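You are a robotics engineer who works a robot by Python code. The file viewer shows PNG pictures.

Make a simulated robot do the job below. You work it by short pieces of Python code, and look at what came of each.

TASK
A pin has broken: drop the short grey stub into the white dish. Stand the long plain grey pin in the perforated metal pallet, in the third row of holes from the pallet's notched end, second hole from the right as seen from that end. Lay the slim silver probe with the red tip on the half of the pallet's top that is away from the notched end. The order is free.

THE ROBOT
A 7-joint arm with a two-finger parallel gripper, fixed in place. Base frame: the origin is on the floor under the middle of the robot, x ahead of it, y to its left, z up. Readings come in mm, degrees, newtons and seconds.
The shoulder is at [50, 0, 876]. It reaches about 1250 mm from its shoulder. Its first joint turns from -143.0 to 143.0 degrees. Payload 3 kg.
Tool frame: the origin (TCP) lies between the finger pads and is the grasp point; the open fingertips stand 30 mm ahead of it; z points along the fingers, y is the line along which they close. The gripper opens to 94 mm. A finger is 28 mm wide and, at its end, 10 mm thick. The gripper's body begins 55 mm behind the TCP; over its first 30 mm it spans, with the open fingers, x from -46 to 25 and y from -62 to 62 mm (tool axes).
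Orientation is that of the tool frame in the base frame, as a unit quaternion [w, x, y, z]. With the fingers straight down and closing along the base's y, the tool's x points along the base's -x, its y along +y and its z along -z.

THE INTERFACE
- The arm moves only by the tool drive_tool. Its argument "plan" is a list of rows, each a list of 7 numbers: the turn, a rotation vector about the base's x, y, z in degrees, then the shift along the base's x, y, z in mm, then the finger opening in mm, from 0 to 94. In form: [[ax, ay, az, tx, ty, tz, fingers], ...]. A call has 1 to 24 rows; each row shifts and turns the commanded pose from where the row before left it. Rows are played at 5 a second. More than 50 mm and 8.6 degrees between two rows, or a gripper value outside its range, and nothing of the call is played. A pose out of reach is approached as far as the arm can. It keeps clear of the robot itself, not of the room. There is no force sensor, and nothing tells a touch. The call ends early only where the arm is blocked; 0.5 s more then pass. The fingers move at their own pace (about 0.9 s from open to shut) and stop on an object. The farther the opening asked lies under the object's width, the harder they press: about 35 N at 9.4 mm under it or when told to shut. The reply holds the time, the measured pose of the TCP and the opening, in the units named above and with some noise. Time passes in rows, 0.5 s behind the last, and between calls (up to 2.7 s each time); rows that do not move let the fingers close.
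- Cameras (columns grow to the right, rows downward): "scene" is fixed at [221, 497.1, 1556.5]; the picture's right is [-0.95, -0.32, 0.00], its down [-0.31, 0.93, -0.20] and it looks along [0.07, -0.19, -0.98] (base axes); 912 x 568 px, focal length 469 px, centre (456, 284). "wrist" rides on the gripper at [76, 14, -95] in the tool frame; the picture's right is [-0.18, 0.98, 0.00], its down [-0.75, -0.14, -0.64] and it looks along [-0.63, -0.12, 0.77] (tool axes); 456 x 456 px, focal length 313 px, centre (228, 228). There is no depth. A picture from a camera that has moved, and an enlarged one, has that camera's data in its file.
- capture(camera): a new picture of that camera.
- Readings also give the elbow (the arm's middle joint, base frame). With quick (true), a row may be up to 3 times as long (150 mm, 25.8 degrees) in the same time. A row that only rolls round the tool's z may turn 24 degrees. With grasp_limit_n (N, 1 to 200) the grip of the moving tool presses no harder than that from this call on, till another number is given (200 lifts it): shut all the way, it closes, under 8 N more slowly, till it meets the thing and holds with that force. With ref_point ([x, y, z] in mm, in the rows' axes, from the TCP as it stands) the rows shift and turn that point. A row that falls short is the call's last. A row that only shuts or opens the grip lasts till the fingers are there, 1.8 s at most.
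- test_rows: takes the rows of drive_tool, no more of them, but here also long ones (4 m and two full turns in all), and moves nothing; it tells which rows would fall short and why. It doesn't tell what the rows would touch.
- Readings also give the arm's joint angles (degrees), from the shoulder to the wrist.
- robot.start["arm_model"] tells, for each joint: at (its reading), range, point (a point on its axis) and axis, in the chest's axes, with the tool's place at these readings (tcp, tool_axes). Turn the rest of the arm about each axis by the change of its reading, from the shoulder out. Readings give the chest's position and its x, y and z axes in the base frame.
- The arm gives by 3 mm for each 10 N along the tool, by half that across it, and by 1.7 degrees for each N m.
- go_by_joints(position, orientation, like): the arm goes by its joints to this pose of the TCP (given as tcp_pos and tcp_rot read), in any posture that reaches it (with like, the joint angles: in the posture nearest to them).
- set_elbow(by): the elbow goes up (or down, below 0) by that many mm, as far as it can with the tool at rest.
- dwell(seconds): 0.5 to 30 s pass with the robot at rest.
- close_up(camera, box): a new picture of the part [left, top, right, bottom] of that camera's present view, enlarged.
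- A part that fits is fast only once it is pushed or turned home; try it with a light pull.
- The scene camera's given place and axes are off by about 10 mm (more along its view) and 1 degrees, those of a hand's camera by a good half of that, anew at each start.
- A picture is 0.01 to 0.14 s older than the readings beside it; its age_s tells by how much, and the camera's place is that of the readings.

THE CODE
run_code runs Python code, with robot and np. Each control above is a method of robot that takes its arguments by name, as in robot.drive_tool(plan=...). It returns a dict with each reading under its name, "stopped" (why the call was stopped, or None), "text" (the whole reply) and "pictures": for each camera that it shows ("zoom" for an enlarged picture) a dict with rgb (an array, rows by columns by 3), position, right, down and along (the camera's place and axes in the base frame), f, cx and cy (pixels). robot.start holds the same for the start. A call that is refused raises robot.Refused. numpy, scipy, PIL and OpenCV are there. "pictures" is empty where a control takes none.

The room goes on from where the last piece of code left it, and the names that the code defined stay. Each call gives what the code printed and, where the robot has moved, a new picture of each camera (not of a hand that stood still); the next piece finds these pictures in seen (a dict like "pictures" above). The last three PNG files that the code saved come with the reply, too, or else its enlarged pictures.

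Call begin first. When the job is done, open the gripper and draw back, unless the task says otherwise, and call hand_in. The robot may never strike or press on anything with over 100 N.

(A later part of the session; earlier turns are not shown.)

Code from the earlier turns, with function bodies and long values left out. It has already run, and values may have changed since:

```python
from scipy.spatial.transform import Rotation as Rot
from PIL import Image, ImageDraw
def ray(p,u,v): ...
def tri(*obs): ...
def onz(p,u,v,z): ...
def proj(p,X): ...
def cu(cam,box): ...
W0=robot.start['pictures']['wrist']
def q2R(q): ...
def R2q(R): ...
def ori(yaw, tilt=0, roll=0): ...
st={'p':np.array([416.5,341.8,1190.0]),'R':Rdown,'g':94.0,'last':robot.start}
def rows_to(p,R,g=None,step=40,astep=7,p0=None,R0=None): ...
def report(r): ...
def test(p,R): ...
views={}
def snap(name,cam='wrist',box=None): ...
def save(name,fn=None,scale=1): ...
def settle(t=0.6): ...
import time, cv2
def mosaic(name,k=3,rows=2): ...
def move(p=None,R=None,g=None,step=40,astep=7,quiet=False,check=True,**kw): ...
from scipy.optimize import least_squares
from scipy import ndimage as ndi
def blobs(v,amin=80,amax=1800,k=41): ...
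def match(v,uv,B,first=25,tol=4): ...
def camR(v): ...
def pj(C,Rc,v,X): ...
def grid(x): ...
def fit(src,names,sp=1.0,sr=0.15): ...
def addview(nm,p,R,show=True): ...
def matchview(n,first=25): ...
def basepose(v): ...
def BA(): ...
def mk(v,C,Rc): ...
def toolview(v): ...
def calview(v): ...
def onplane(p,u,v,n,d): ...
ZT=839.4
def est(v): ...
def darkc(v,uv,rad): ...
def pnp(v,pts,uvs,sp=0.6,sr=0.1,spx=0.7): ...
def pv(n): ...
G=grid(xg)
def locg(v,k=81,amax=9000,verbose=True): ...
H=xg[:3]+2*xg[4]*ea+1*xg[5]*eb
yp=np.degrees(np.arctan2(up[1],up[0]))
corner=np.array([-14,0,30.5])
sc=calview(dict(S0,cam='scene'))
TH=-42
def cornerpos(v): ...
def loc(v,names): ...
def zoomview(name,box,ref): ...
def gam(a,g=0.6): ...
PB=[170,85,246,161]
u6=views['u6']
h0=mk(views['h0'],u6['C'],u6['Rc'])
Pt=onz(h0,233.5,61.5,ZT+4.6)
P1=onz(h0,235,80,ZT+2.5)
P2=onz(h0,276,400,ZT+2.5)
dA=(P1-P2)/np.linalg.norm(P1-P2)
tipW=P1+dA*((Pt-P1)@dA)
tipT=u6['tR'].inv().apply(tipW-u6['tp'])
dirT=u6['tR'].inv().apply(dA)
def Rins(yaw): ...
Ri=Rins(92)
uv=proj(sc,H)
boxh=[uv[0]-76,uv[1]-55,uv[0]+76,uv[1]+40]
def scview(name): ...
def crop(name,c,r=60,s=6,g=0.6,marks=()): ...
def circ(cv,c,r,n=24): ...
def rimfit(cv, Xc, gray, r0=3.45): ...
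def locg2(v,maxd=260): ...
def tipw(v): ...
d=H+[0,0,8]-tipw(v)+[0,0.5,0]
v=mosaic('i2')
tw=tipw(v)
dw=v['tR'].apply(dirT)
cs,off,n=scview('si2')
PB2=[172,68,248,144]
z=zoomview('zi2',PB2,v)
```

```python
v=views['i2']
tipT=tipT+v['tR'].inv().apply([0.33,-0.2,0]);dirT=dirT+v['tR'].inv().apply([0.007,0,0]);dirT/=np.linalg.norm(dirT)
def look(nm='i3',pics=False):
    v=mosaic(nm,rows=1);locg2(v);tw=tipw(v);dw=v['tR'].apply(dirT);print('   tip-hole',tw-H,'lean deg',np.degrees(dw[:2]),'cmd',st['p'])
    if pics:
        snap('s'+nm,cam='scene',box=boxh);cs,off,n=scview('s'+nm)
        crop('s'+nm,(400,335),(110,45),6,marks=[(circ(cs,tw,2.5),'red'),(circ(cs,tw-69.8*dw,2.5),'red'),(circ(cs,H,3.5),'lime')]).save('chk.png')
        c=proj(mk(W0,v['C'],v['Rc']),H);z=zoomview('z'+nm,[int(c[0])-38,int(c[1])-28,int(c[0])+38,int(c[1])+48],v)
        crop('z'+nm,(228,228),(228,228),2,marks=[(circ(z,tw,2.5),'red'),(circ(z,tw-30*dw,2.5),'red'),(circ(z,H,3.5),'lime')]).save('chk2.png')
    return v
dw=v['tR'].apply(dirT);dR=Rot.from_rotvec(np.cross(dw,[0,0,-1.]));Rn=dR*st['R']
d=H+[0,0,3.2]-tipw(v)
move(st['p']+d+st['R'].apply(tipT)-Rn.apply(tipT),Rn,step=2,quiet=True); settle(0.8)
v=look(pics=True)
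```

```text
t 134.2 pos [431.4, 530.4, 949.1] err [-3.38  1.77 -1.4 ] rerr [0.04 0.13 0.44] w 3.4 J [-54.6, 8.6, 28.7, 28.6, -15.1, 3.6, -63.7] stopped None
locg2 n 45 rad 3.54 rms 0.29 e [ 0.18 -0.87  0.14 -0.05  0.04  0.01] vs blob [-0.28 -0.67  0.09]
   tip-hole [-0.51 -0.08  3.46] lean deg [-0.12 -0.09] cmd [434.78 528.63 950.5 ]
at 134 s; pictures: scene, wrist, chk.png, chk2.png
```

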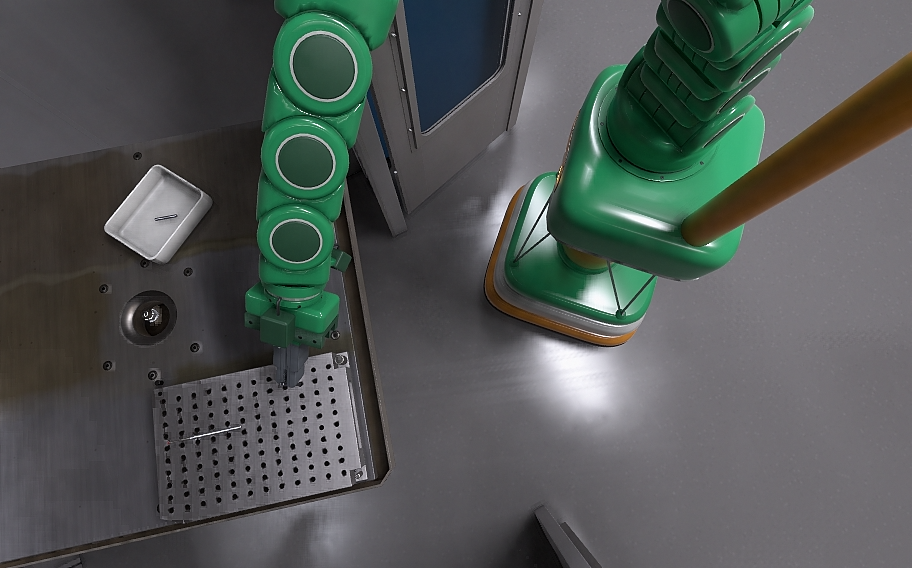

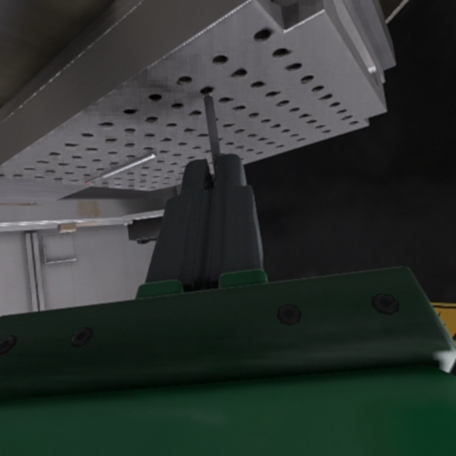

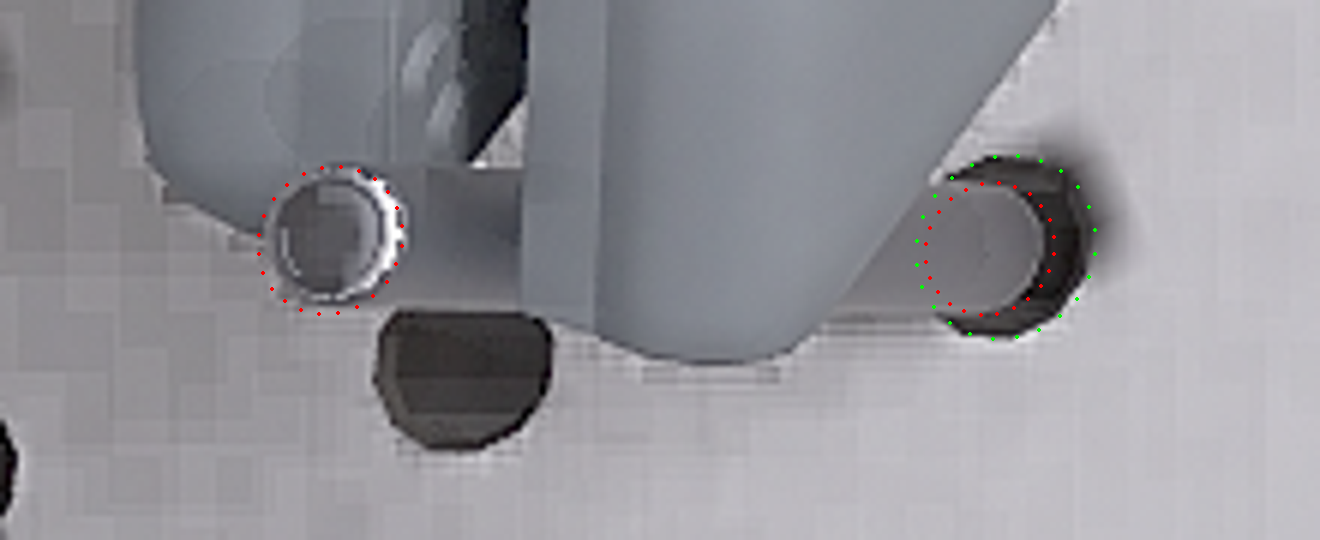

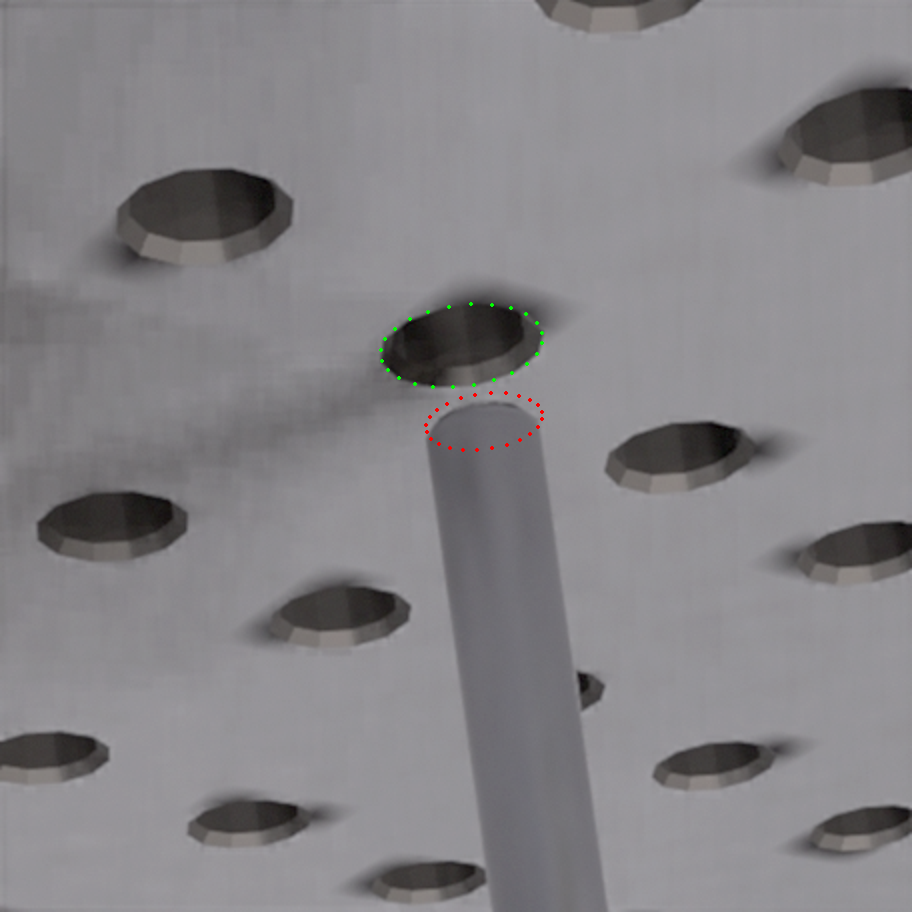

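```python
for it in range(4):
    e=tipw(v)-H
    if e[2]<1.6 and np.hypot(e[0],e[1])<0.35: break
    move(st['p']+[-0.8*e[0],-0.8*e[1],min(0,1.2-e[2])],step=1,quiet=True); st['last']=robot.dwell(seconds=0.7)
    v=look()
v=look(pics=True)
```

```text
locg2 n 43 rad 3.54 rms 0.3 e [ 0.06 -0.2  -1.28 -0.01  0.01 -0.02] vs blob [-0.31 -0.63  0.02]
   tip-hole [0.6  0.38 1.68] lean deg [-0.12 -0.1 ] cmd [435.19 528.7  948.24]
locg2 n 43 rad 3.54 rms 0.3 e [ 0.8  -0.22  0.49 -0.02  0.05  0.03] vs blob [-0.28 -0.75  0.11]
   tip-hole [ 0.37 -0.29  1.07] lean deg [-0.11 -0.09] cmd [434.71 528.4  947.76]
locg2 n 43 rad 3.54 rms 0.28 e [ 0.7  -0.14  0.52 -0.01  0.05  0.04] vs blob [-0.23 -0.71  0.11]
   tip-hole [ 0.3  -0.2   1.12] lean deg [-0.11 -0.09] cmd [434.41 528.63 947.76]
locg2 n 41 rad 3.54 rms 0.32 e [ 0.76 -0.23  0.5  -0.04  0.07  0.04] vs blob [-0.2  -0.82  0.16]
   tip-hole [ 0.29 -0.25  1.05] lean deg [-0.11 -0.09] cmd [434.17 528.79 947.76]
locg2 n 43 rad 3.54 rms 0.31 e [ 0.76 -0.23  0.5  -0.04  0.07  0.04] vs blob [-0.23 -0.73  0.11]
   tip-hole [ 0.29 -0.24  1.05] lean deg [-0.11 -0.09] cmd [434.17 528.79 947.76]
at 139 s; pictures: scene, wrist, chk.png, chk2.png
```

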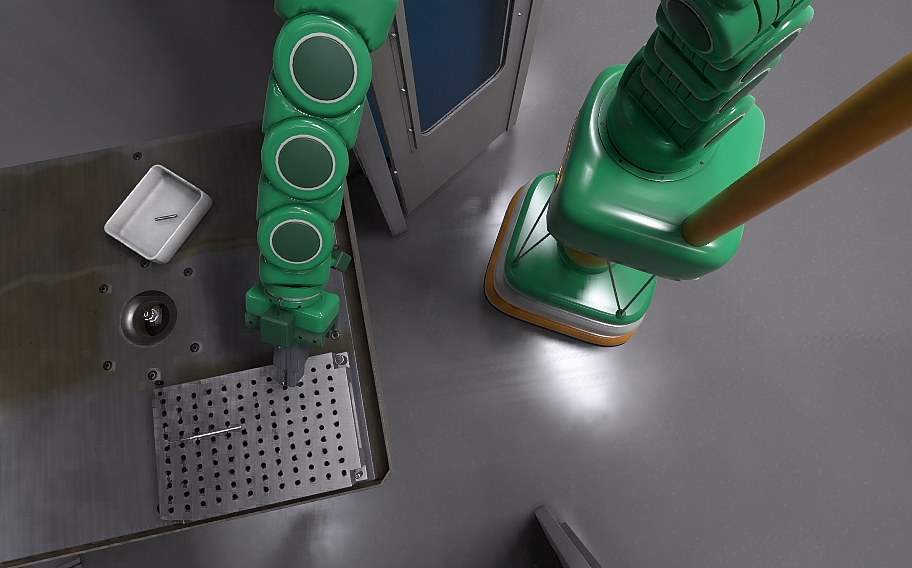

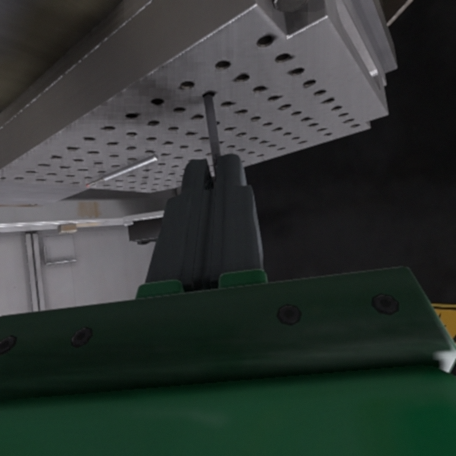

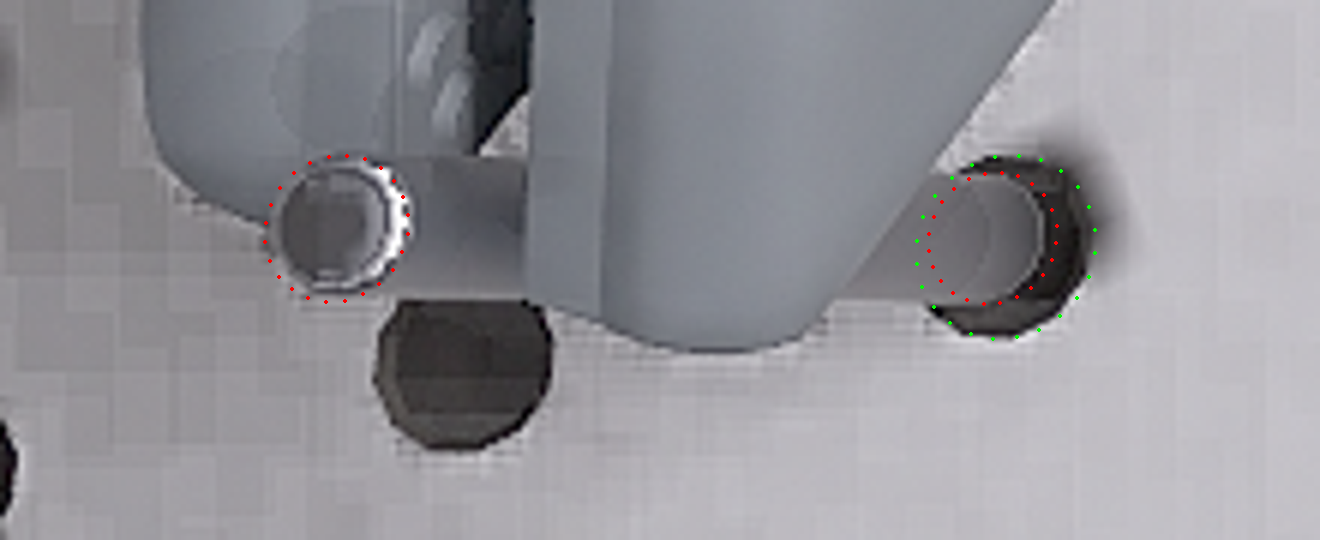

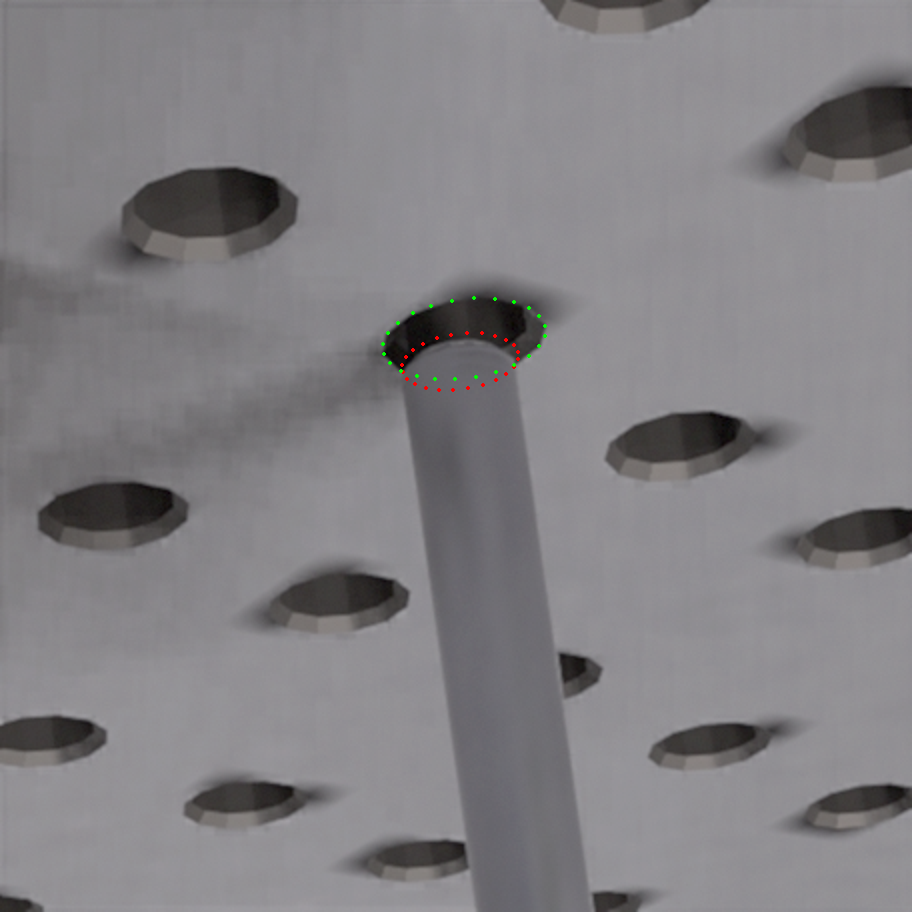

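```python
move(st['p']+[0.1,-0.1,-1.4],step=0.7,quiet=True); st['last']=robot.dwell(seconds=0.7); v=look()
e=tipw(v)-H
if np.hypot(e[0],e[1])<0.75:
    move(st['p']+[-0.5*e[0],-0.5*e[1],-1.8],step=0.7,quiet=True); st['last']=robot.dwell(seconds=0.7)
v=look(pics=True)
```

```text
locg2 n 44 rad 3.53 rms 0.29 e [-0.3  -0.29  0.16 -0.06  0.02 -0.07] vs blob [-0.38 -0.5  -0.04]
   tip-hole [ 0.2   1.03 -0.08] lean deg [-0.13  0.08] cmd [434.27 528.69 946.36]
locg2 n 44 rad 3.53 rms 0.32 e [-0.3  -0.28  0.16 -0.06  0.02 -0.06] vs blob [-0.36 -0.49 -0.06]
   tip-hole [ 0.19  1.04 -0.08] lean deg [-0.13  0.08] cmd [434.27 528.69 946.36]
at 140 s; pictures: scene, wrist, chk.png, chk2.png
```

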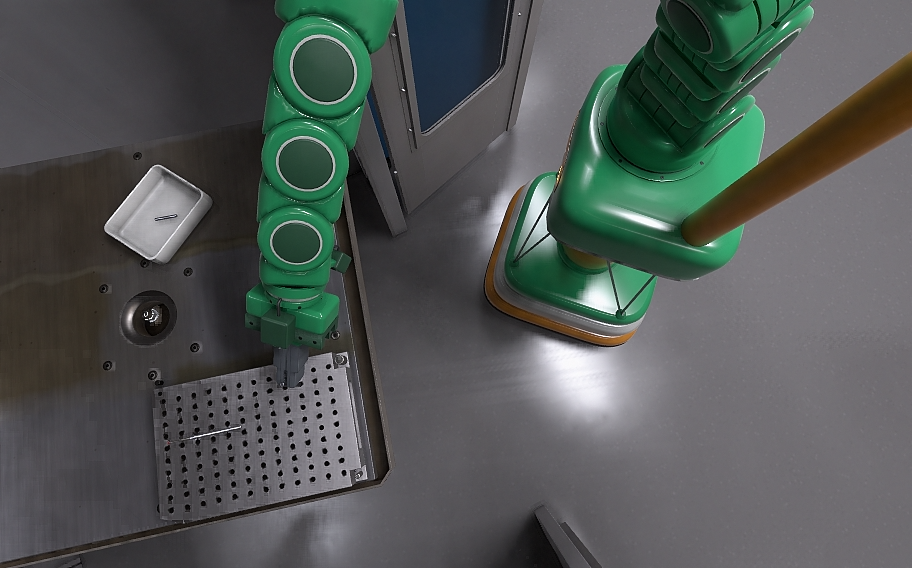

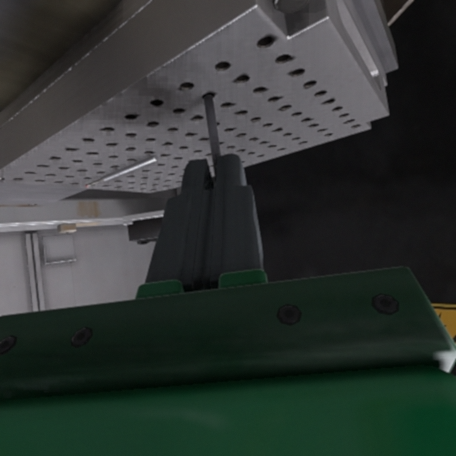

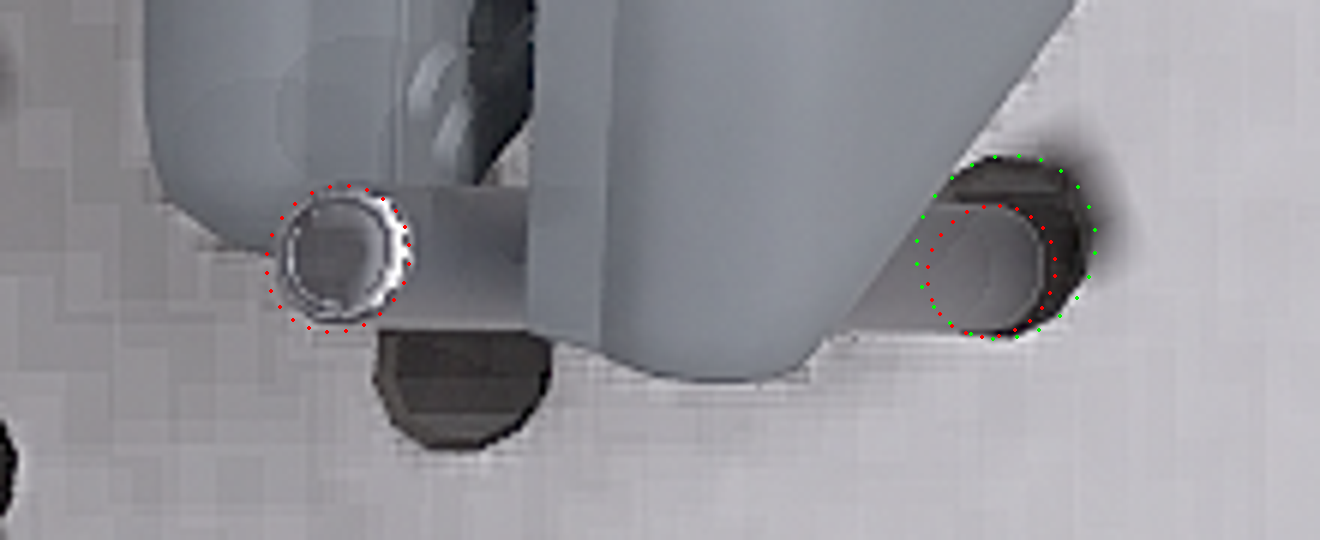

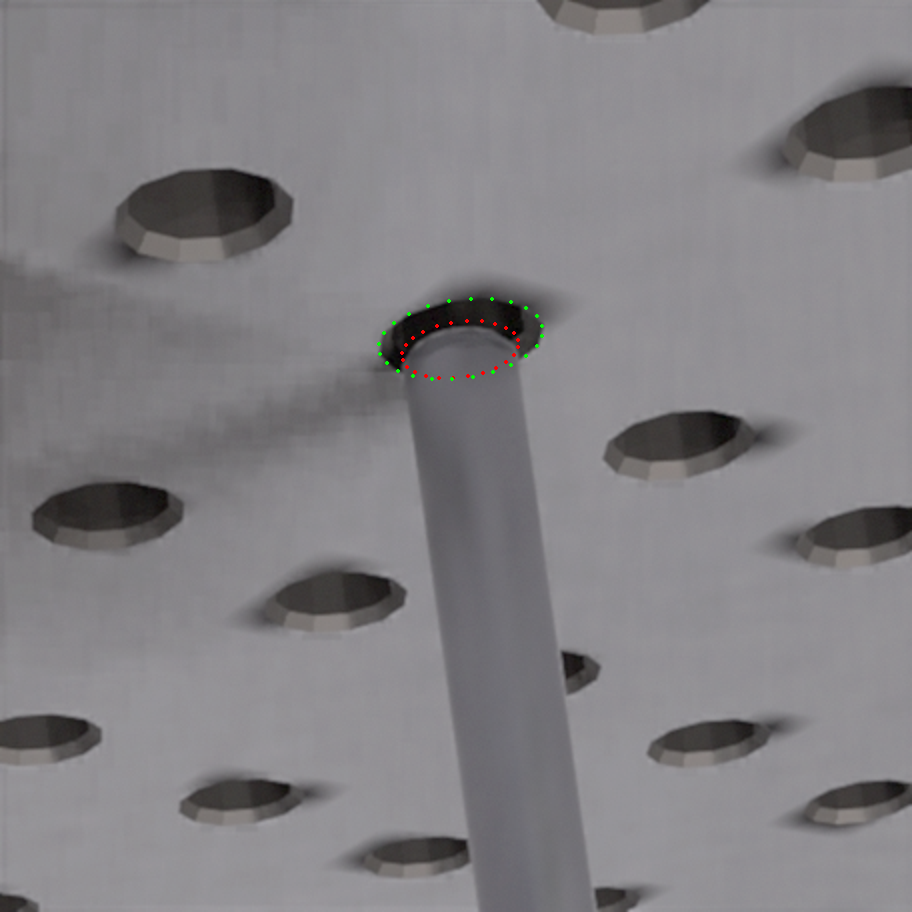

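```python
for it in range(4):
    e=tipw(v)-H
    if np.hypot(e[0],e[1])<0.45: break
    move(st['p']+[-0.7*e[0],-0.7*e[1],0],step=1,quiet=True); st['last']=robot.dwell(seconds=0.7)
    v=look()
e=tipw(v)-H
if np.hypot(e[0],e[1])<0.45:
    move(st['p']+[0,0,-1.8],step=0.6,quiet=True); st['last']=robot.dwell(seconds=0.7)
v=look(pics=True)
```

```text
locg2 n 40 rad 3.54 rms 0.31 e [ 0.36  0.03 -0.49 -0.05  0.05 -0.04] vs blob [-0.3  -0.6   0.02]
   tip-hole [-0.2  -0.25 -0.9 ] lean deg [-0.11 -0.1 ] cmd [434.13 527.96 946.36]
locg2 n 40 rad 3.54 rms 0.32 e [-0.07 -0.59 -0.27 -0.06  0.06  0.02] vs blob [-0.3  -0.62  0.01]
   tip-hole [-0.09 -0.   -2.87] lean deg [-0.12 -0.09] cmd [434.13 527.96 944.56]
at 143 s; pictures: scene, wrist, chk.png, chk2.png
```

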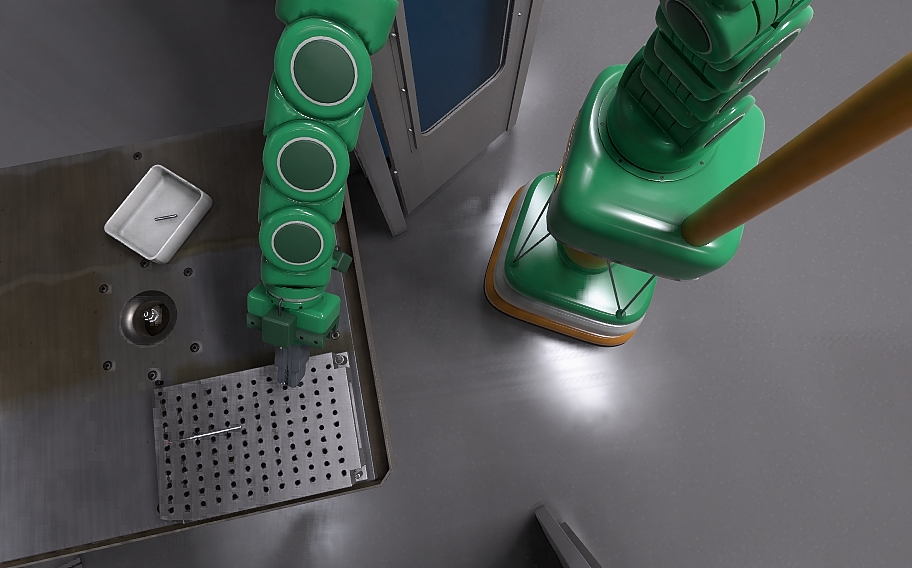

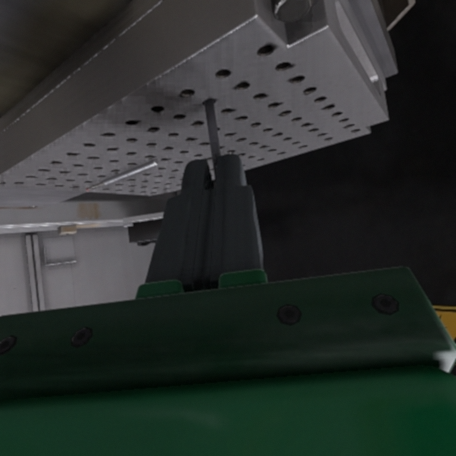

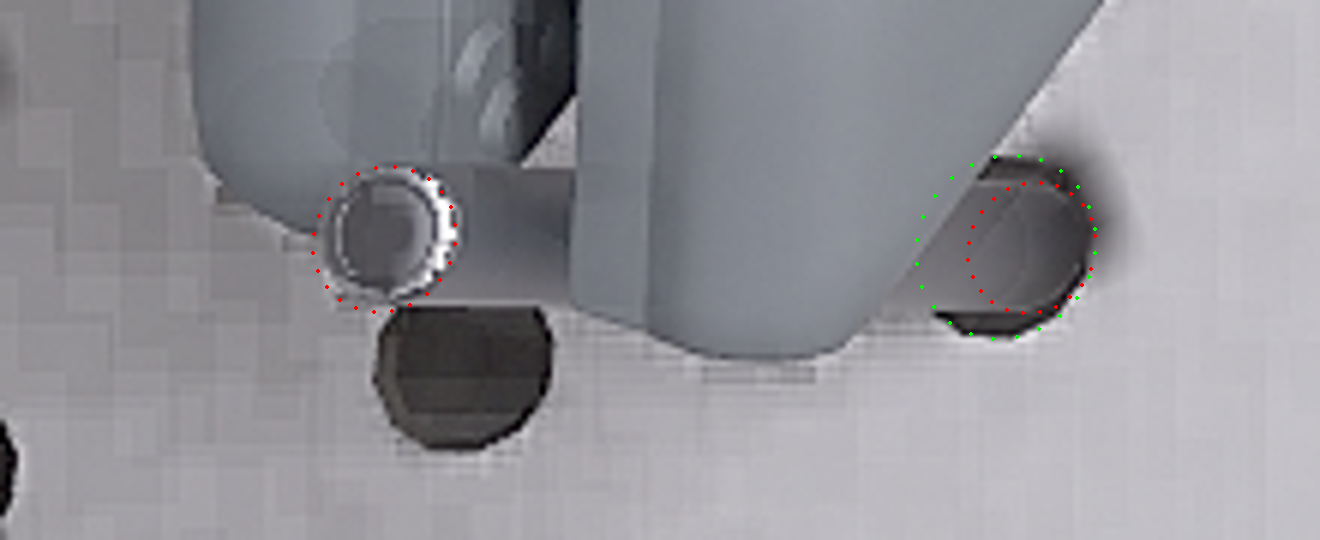

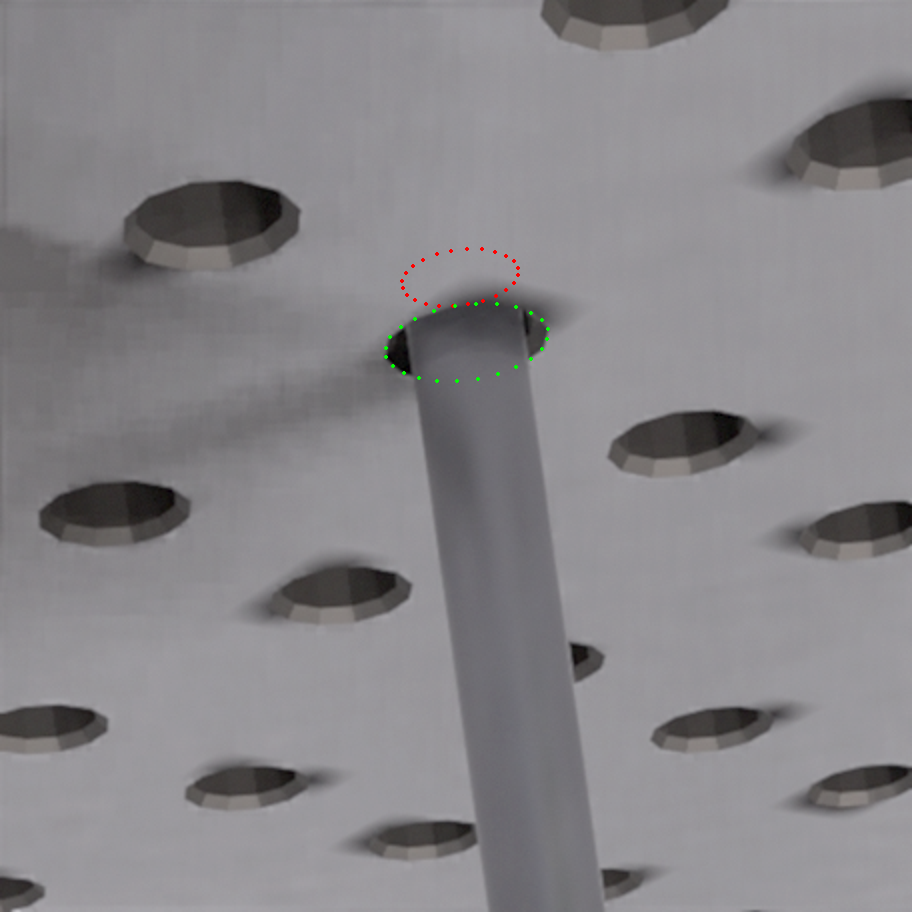

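```python
lag0=(tipw(v)-H)[2]-st['p'][2]
for it in range(5):
    e=tipw(v)-H
    move(st['p']+[-0.6*e[0],-0.6*e[1],-2.5],step=0.9,quiet=True); st['last']=robot.dwell(seconds=0.6)
    v=look(); e=tipw(v)-H; lag=e[2]-st['p'][2]-lag0; print('   lag',round(lag,2),st['last']['grip_width'])
    if lag>1.4 or np.hypot(e[0],e[1])>1.6: break
v=look(pics=True)
```

```text
locg2 n 38 rad 3.54 rms 0.28 e [ 0.13 -0.28  0.01  0.07  0.06  0.01] vs blob [-0.28 -0.89  0.11]
   tip-hole [ 0.47 -0.61 -5.01] lean deg [-0.11 -0.1 ] cmd [434.19 527.96 942.06]
   lag 0.36 3.4
locg2 n 36 rad 3.53 rms 0.3 e [ 0.84 -0.29  0.36 -0.04  0.12 -0.01] vs blob [-0.21 -0.98  0.2 ]
   tip-hole [ 0.11 -0.58 -7.03] lean deg [-0.11 -0.1 ] cmd [433.91 528.33 939.56]
   lag 0.84 3.4
locg2 n 33 rad 3.53 rms 0.28 e [ 0.99 -0.   -0.95  0.06  0.   -0.04] vs blob [-0.33 -0.77  0.01]
   tip-hole [ 0.03  0.16 -8.64] lean deg [-0.12 -0.12] cmd [433.84 528.67 937.06]
   lag 1.73 3.4
locg2 n 33 rad 3.53 rms 0.25 e [ 1.   -0.01 -0.93  0.06  0.01 -0.03] vs blob [-0.31 -0.84  0.06]
   tip-hole [ 0.03  0.15 -8.63] lean deg [-0.12 -0.12] cmd [433.84 528.67 937.06]
at 147 s; pictures: scene, wrist, chk.png, chk2.png
```

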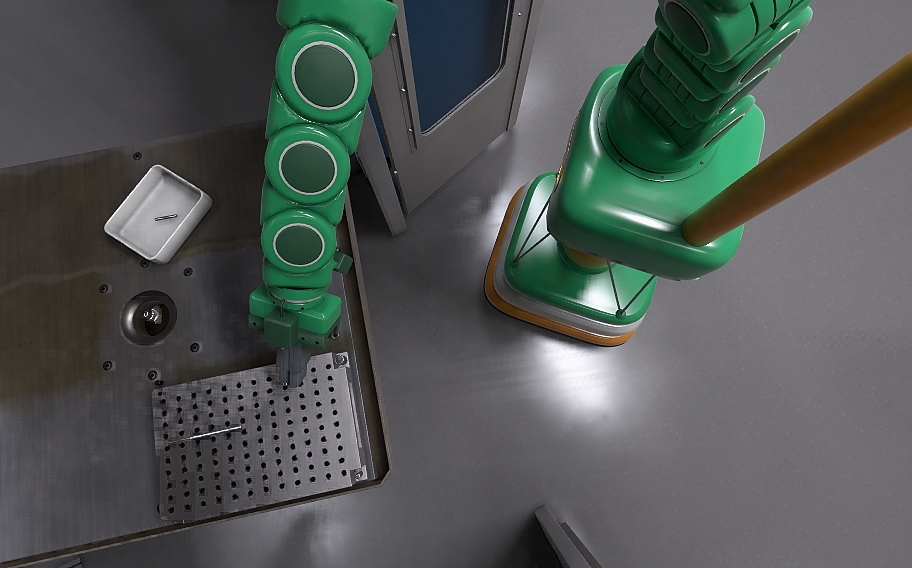

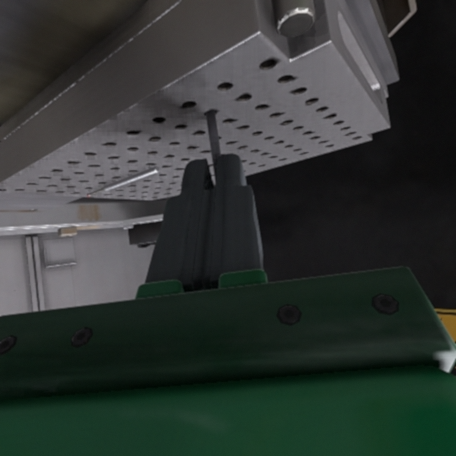

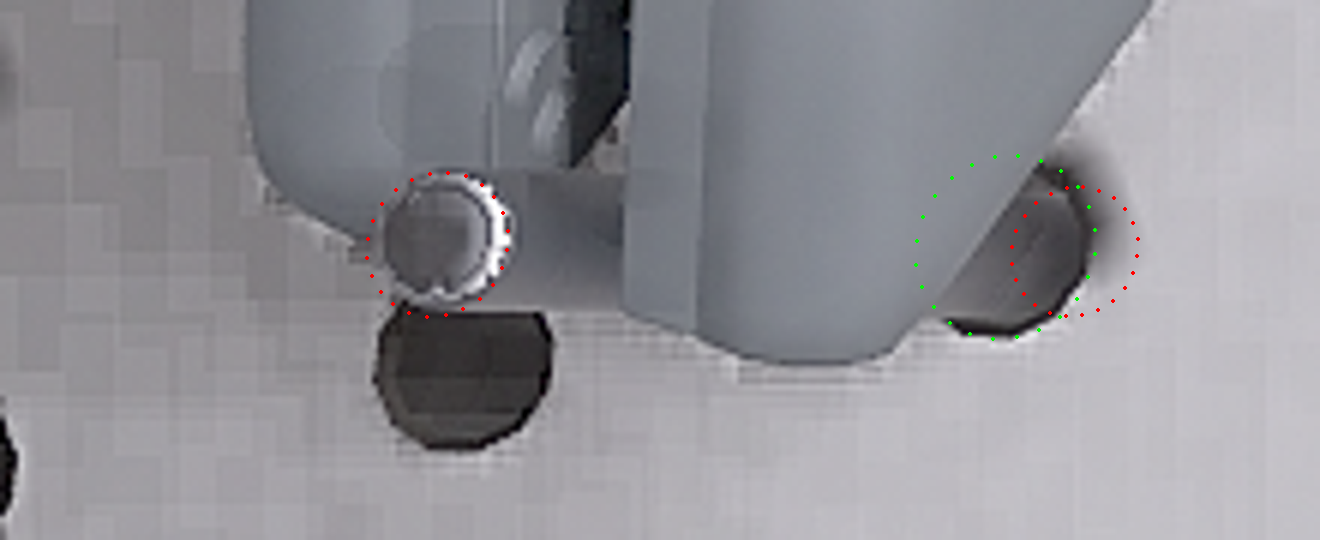

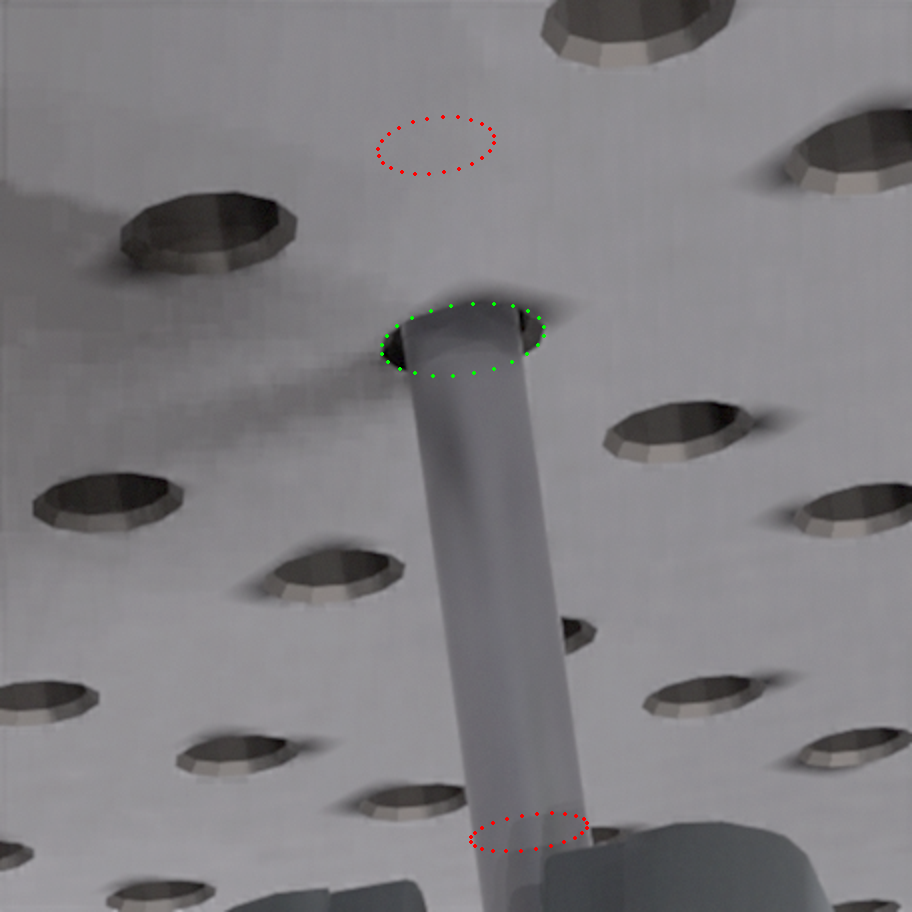

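```python
for it in range(5):
    e0=tipw(v)-H
    move(st['p']+[-0.6*e0[0],-0.6*e0[1],-2.5],step=0.9,quiet=True); st['last']=robot.dwell(seconds=0.6)
    v=look(); e=tipw(v)-H; lag=e[2]-st['p'][2]-lag0; lean=np.degrees(v['tR'].apply(dirT)[:2]);print('   lag',round(lag,2),st['last']['grip_width'])
    if lag>3.2 or e0[2]-e[2]<0.9 or np.hypot(e[0],e[1])>1.6 or np.abs(lean+0.11).max()>0.4: break
v=look(pics=True)
```

```text
locg2 n 28 rad 3.53 rms 0.3 e [ 0.11 -0.69  0.48  0.07  0.08  0.06] vs blob [-0.28 -0.92  0.11]
   tip-hole [ -0.08   0.97 -12.  ] lean deg [-0.12 -0.12] cmd [433.82 528.58 934.56]
   lag 0.87 3.4
locg2 n 26 rad 3.53 rms 0.3 e [ 0.26 -0.22 -0.03 -0.01  0.06 -0.04] vs blob [-0.34 -0.79  0.06]
   tip-hole [  0.33   0.09 -13.58] lean deg [-0.11 -0.11] cmd [433.87 528.   932.06]
   lag 1.79 3.4
locg2 n 24 rad 3.55 rms 0.26 e [-0.44  0.32 -0.24 -0.03  0.03 -0.03] vs blob [-0.48 -0.28 -0.15]
   tip-hole [  0.02   0.14 -16.31] lean deg [-0.11 -0.1 ] cmd [433.67 527.95 929.56]
   lag 1.56 3.4
locg2 n 21 rad 3.55 rms 0.37 e [-0.16 -0.23  0.17 -0.04 -0.01  0.03] vs blob [-0.36 -1.21  0.27]
   tip-hole [  0.16   0.34 -19.48] lean deg [-0.12 -0.1 ] cmd [433.66 527.86 927.06]
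   lag 0.88 3.4
locg2 n 18 rad 3.53 rms 0.33 e [ 0.33 -0.09 -0.4  -0.05  0.04  0.03] vs blob [-0.35 -1.37  0.3 ]
   tip-hole [ -0.28  -0.56 -21.13] lean deg [-0.09 -0.1 ] cmd [433.56 527.66 924.56]
   lag 1.73 3.4
locg2 n 18 rad 3.55 rms 0.39 e [ 0.34 -0.1  -0.4  -0.05  0.04  0.03] vs blob [-0.35 -1.29  0.27]
   tip-hole [ -0.28  -0.57 -21.13] lean deg [-0.09 -0.09] cmd [433.56 527.66 924.56]
at 154 s; pictures: scene, wrist, chk.png, chk2.png
```

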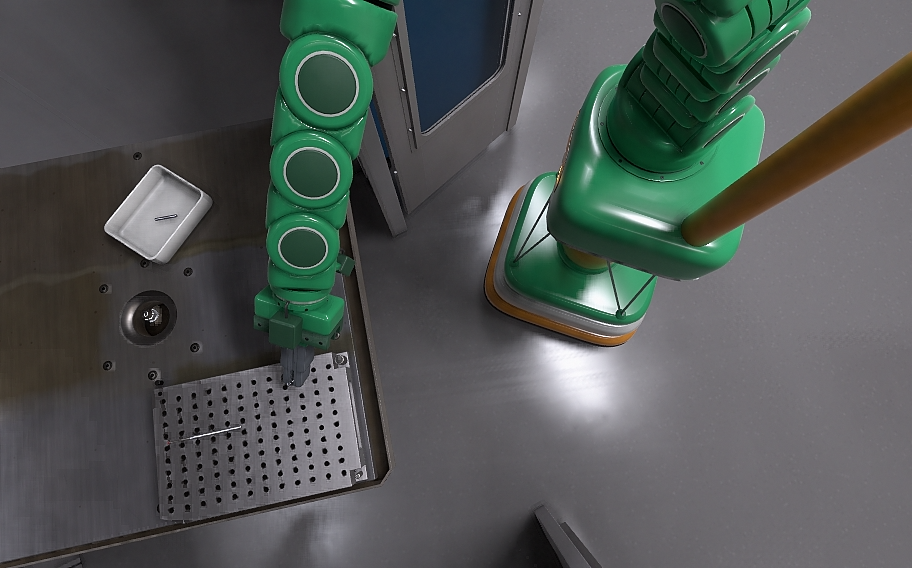

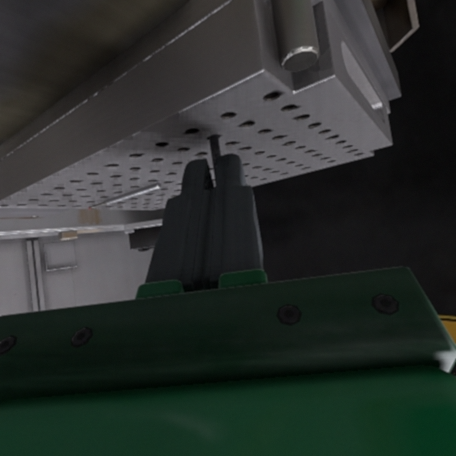

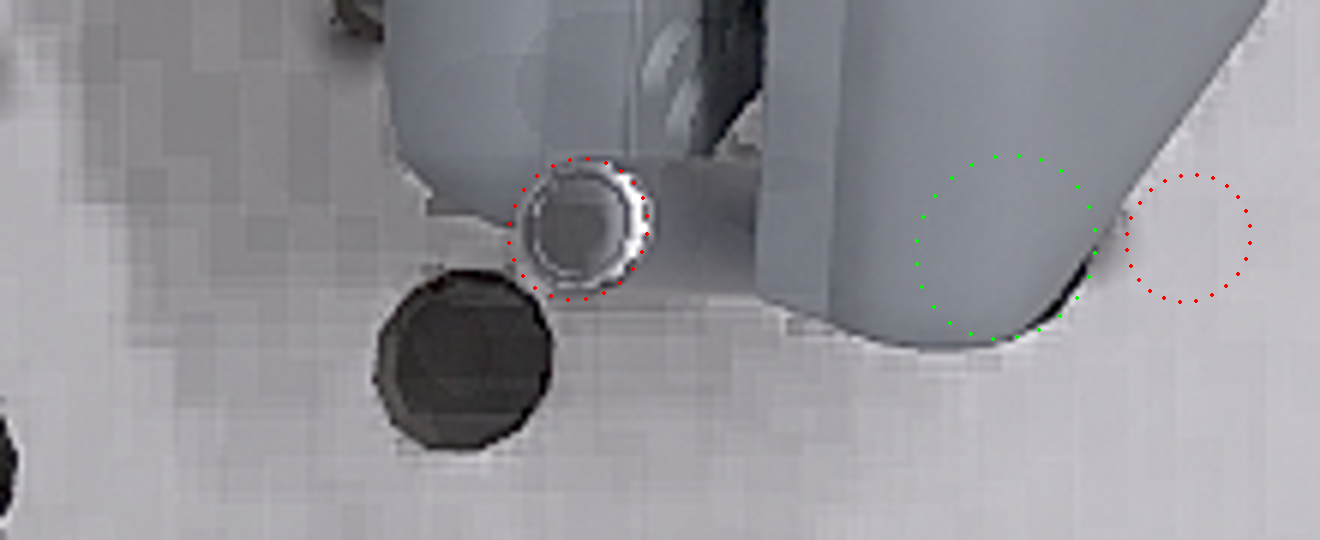

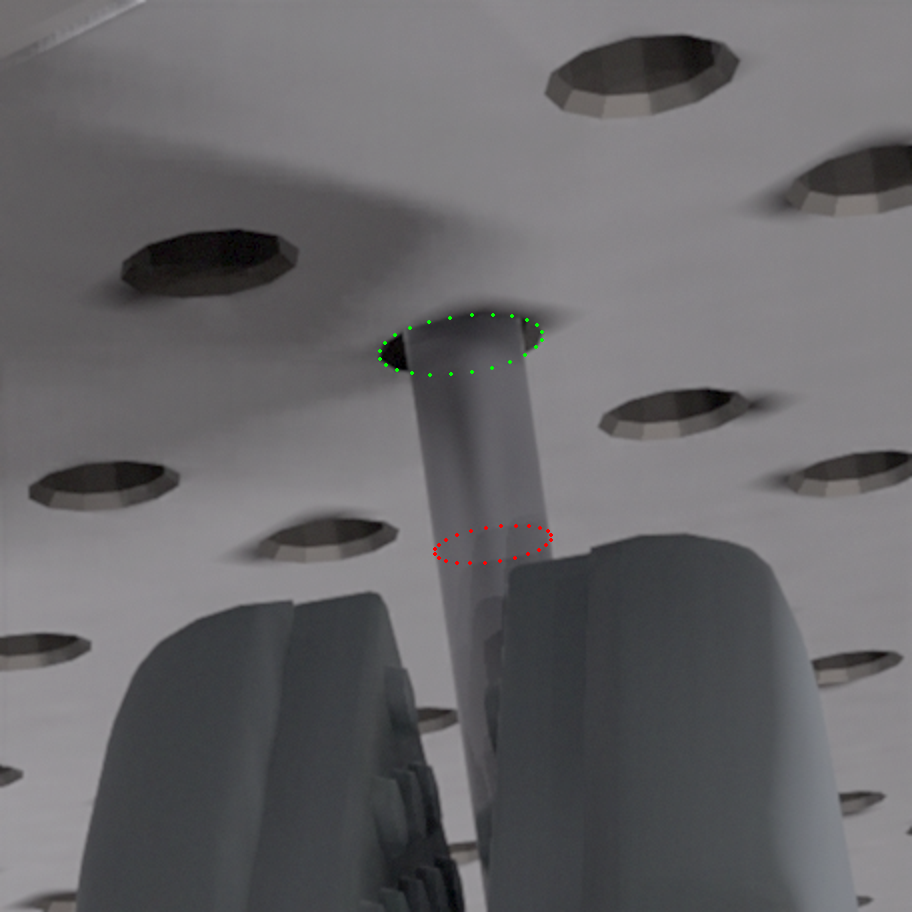

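```python
for it in range(4):
    e0=tipw(v)-H
    move(st['p']+[-0.5*e0[0],-0.5*e0[1],-2.0],step=0.7,quiet=True); st['last']=robot.dwell(seconds=0.6)
    v=look(); e=tipw(v)-H; lag=e[2]-st['p'][2]-lag0; lean=np.degrees(v['tR'].apply(dirT)[:2]);print('   lag',round(lag,2),st['last']['grip_width'],st['last']['tcp_pos'])
    if lag>3.0 or e0[2]-e[2]<0.6 or np.hypot(e[0],e[1])>1.6 or np.abs(lean+0.11).max()>0.3 or e[2]<-28.5: break
v=look(pics=True)
```

```text
locg2 n 16 rad 3.54 rms 0.34 e [-0.11  0.95 -0.36  0.02  0.06 -0.08] vs blob [-0.42 -1.23  0.19]
   tip-hole [ -0.99   0.37 -23.03] lean deg [-0.1   0.02] cmd [433.7  527.94 922.56]
   lag 1.84 3.4 [431.2, 529.7, 923.1]
locg2 n 16 rad 3.56 rms 0.32 e [ 0.79  0.16 -0.66 -0.04  0.12 -0.  ] vs blob [-0.35 -1.48  0.28]
   tip-hole [  0.22  -0.25 -23.11] lean deg [-0.2   0.28] cmd [434.2  527.76 920.56]
   lag 3.76 3.4 [432.0, 528.8, 922.5]
locg2 n 16 rad 3.55 rms 0.3 e [ 0.81  0.16 -0.66 -0.04  0.12  0.  ] vs blob [-0.33 -1.48  0.28]
   tip-hole [  0.22  -0.25 -23.11] lean deg [-0.2   0.28] cmd [434.2  527.76 920.56]
at 157 s; pictures: scene, wrist, chk.png, chk2.png
```

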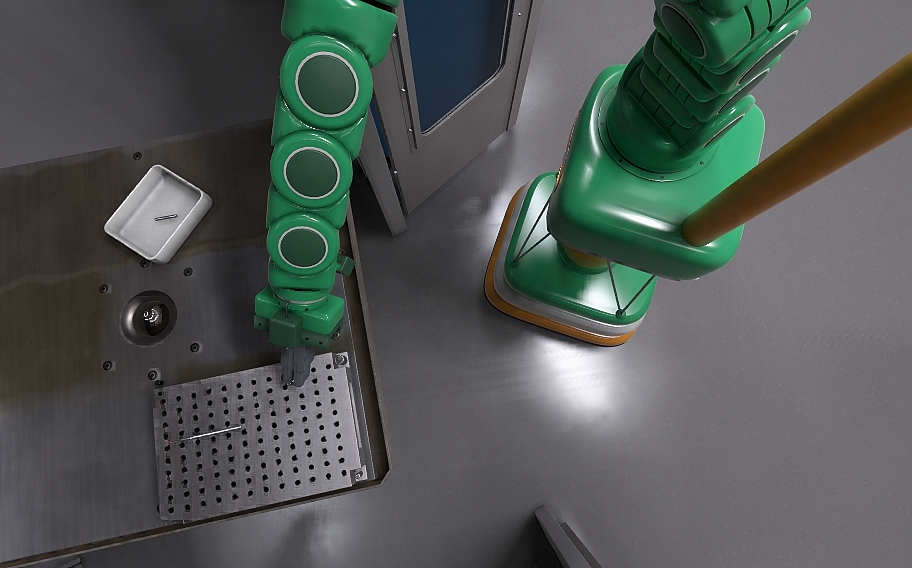

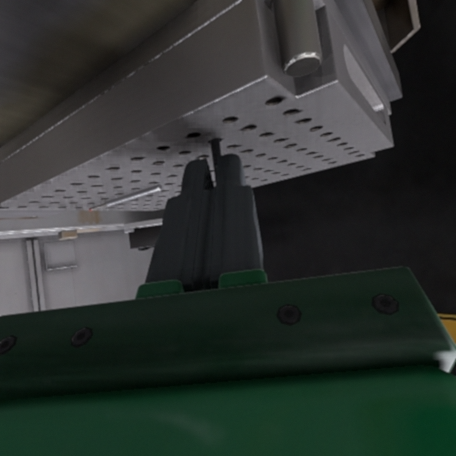

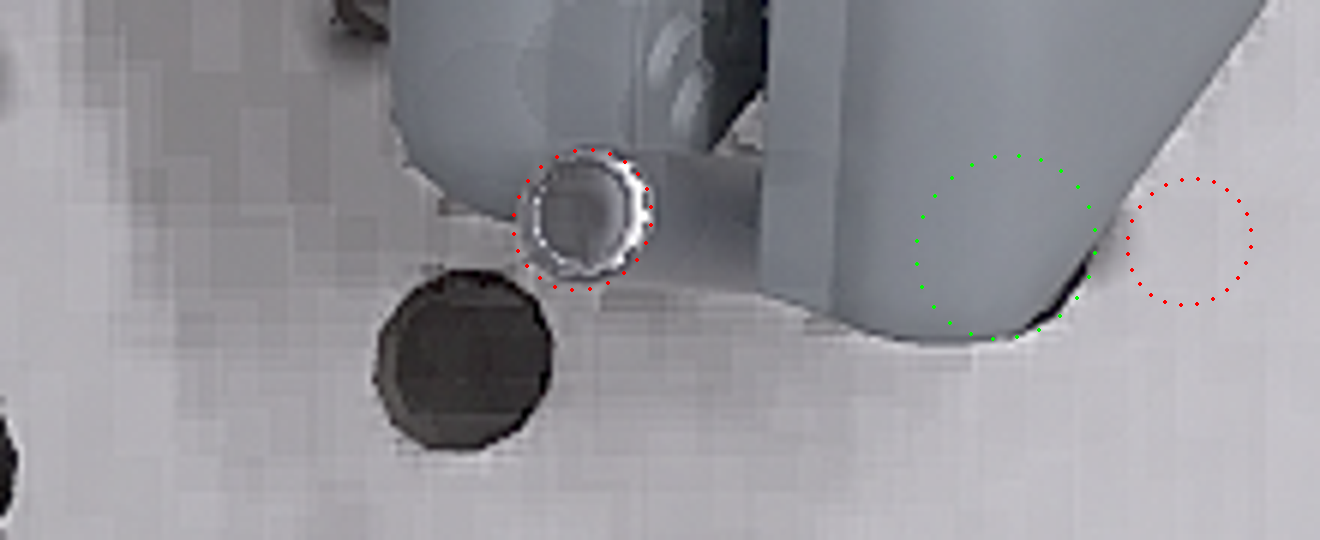

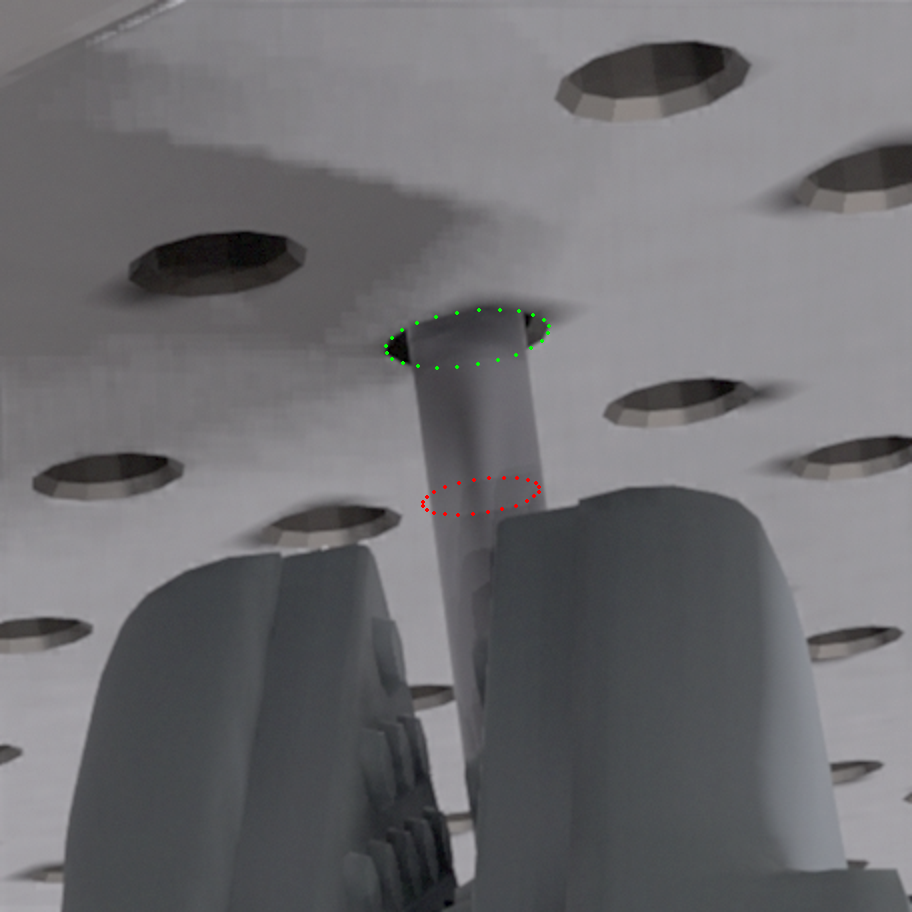

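```python
move(st['p']+[0,0,1.8],step=0.9); settle(0.6)
move(g=9); settle(0.6)
move(g=26); settle(0.8)
v=mosaic('f1');save('f1')
snap('sf1',cam='scene',box=boxh);save('sf1')
```

```text
t 157.5 pos [432.4, 528.7, 923.0] err [-1.8   0.94  0.64] rerr [0.44 0.24 0.39] w 3.4 J [-54.5, 9.5, 30.3, 28.8, -16.9, 2.9, -65.6] stopped None
t 158.1 pos [432.4, 528.7, 923.1] err [-1.8   0.94  0.74] rerr [0.18 0.13 0.43] w 3.4 J [-54.6, 9.5, 30.2, 28.7, -16.9, 2.9, -65.6] stopped None
t 158.7 pos [432.4, 528.9, 922.7] err [-1.8   1.14  0.34] rerr [-0.14  0.01  0.3 ] w 8.8 J [-54.5, 9.5, 29.7, 28.8, -16.5, 2.8, -65.0] stopped None
t 159.5 pos [432.3, 528.9, 922.8] err [-1.9   1.14  0.44] rerr [-0.15  0.16  0.36] w 8.8 J [-54.5, 9.5, 29.7, 28.8, -16.5, 2.8, -65.0] stopped None
t 160.1 pos [432.4, 529.0, 922.5] err [-1.8   1.24  0.14] rerr [-0.15  0.16  0.36] w 25.7 J [-54.5, 9.5, 29.7, 28.8, -16.5, 2.8, -65.0] stopped None
t 160.9 pos [432.4, 529.0, 922.5] err [-1.8   1.24  0.14] rerr [-0.15  0.16  0.36] w 25.7 J [-54.5, 9.5, 29.7, 28.8, -16.5, 2.8, -65.0] stopped None
at 161 s; pictures: scene, wrist, f1.png, sf1.png
```

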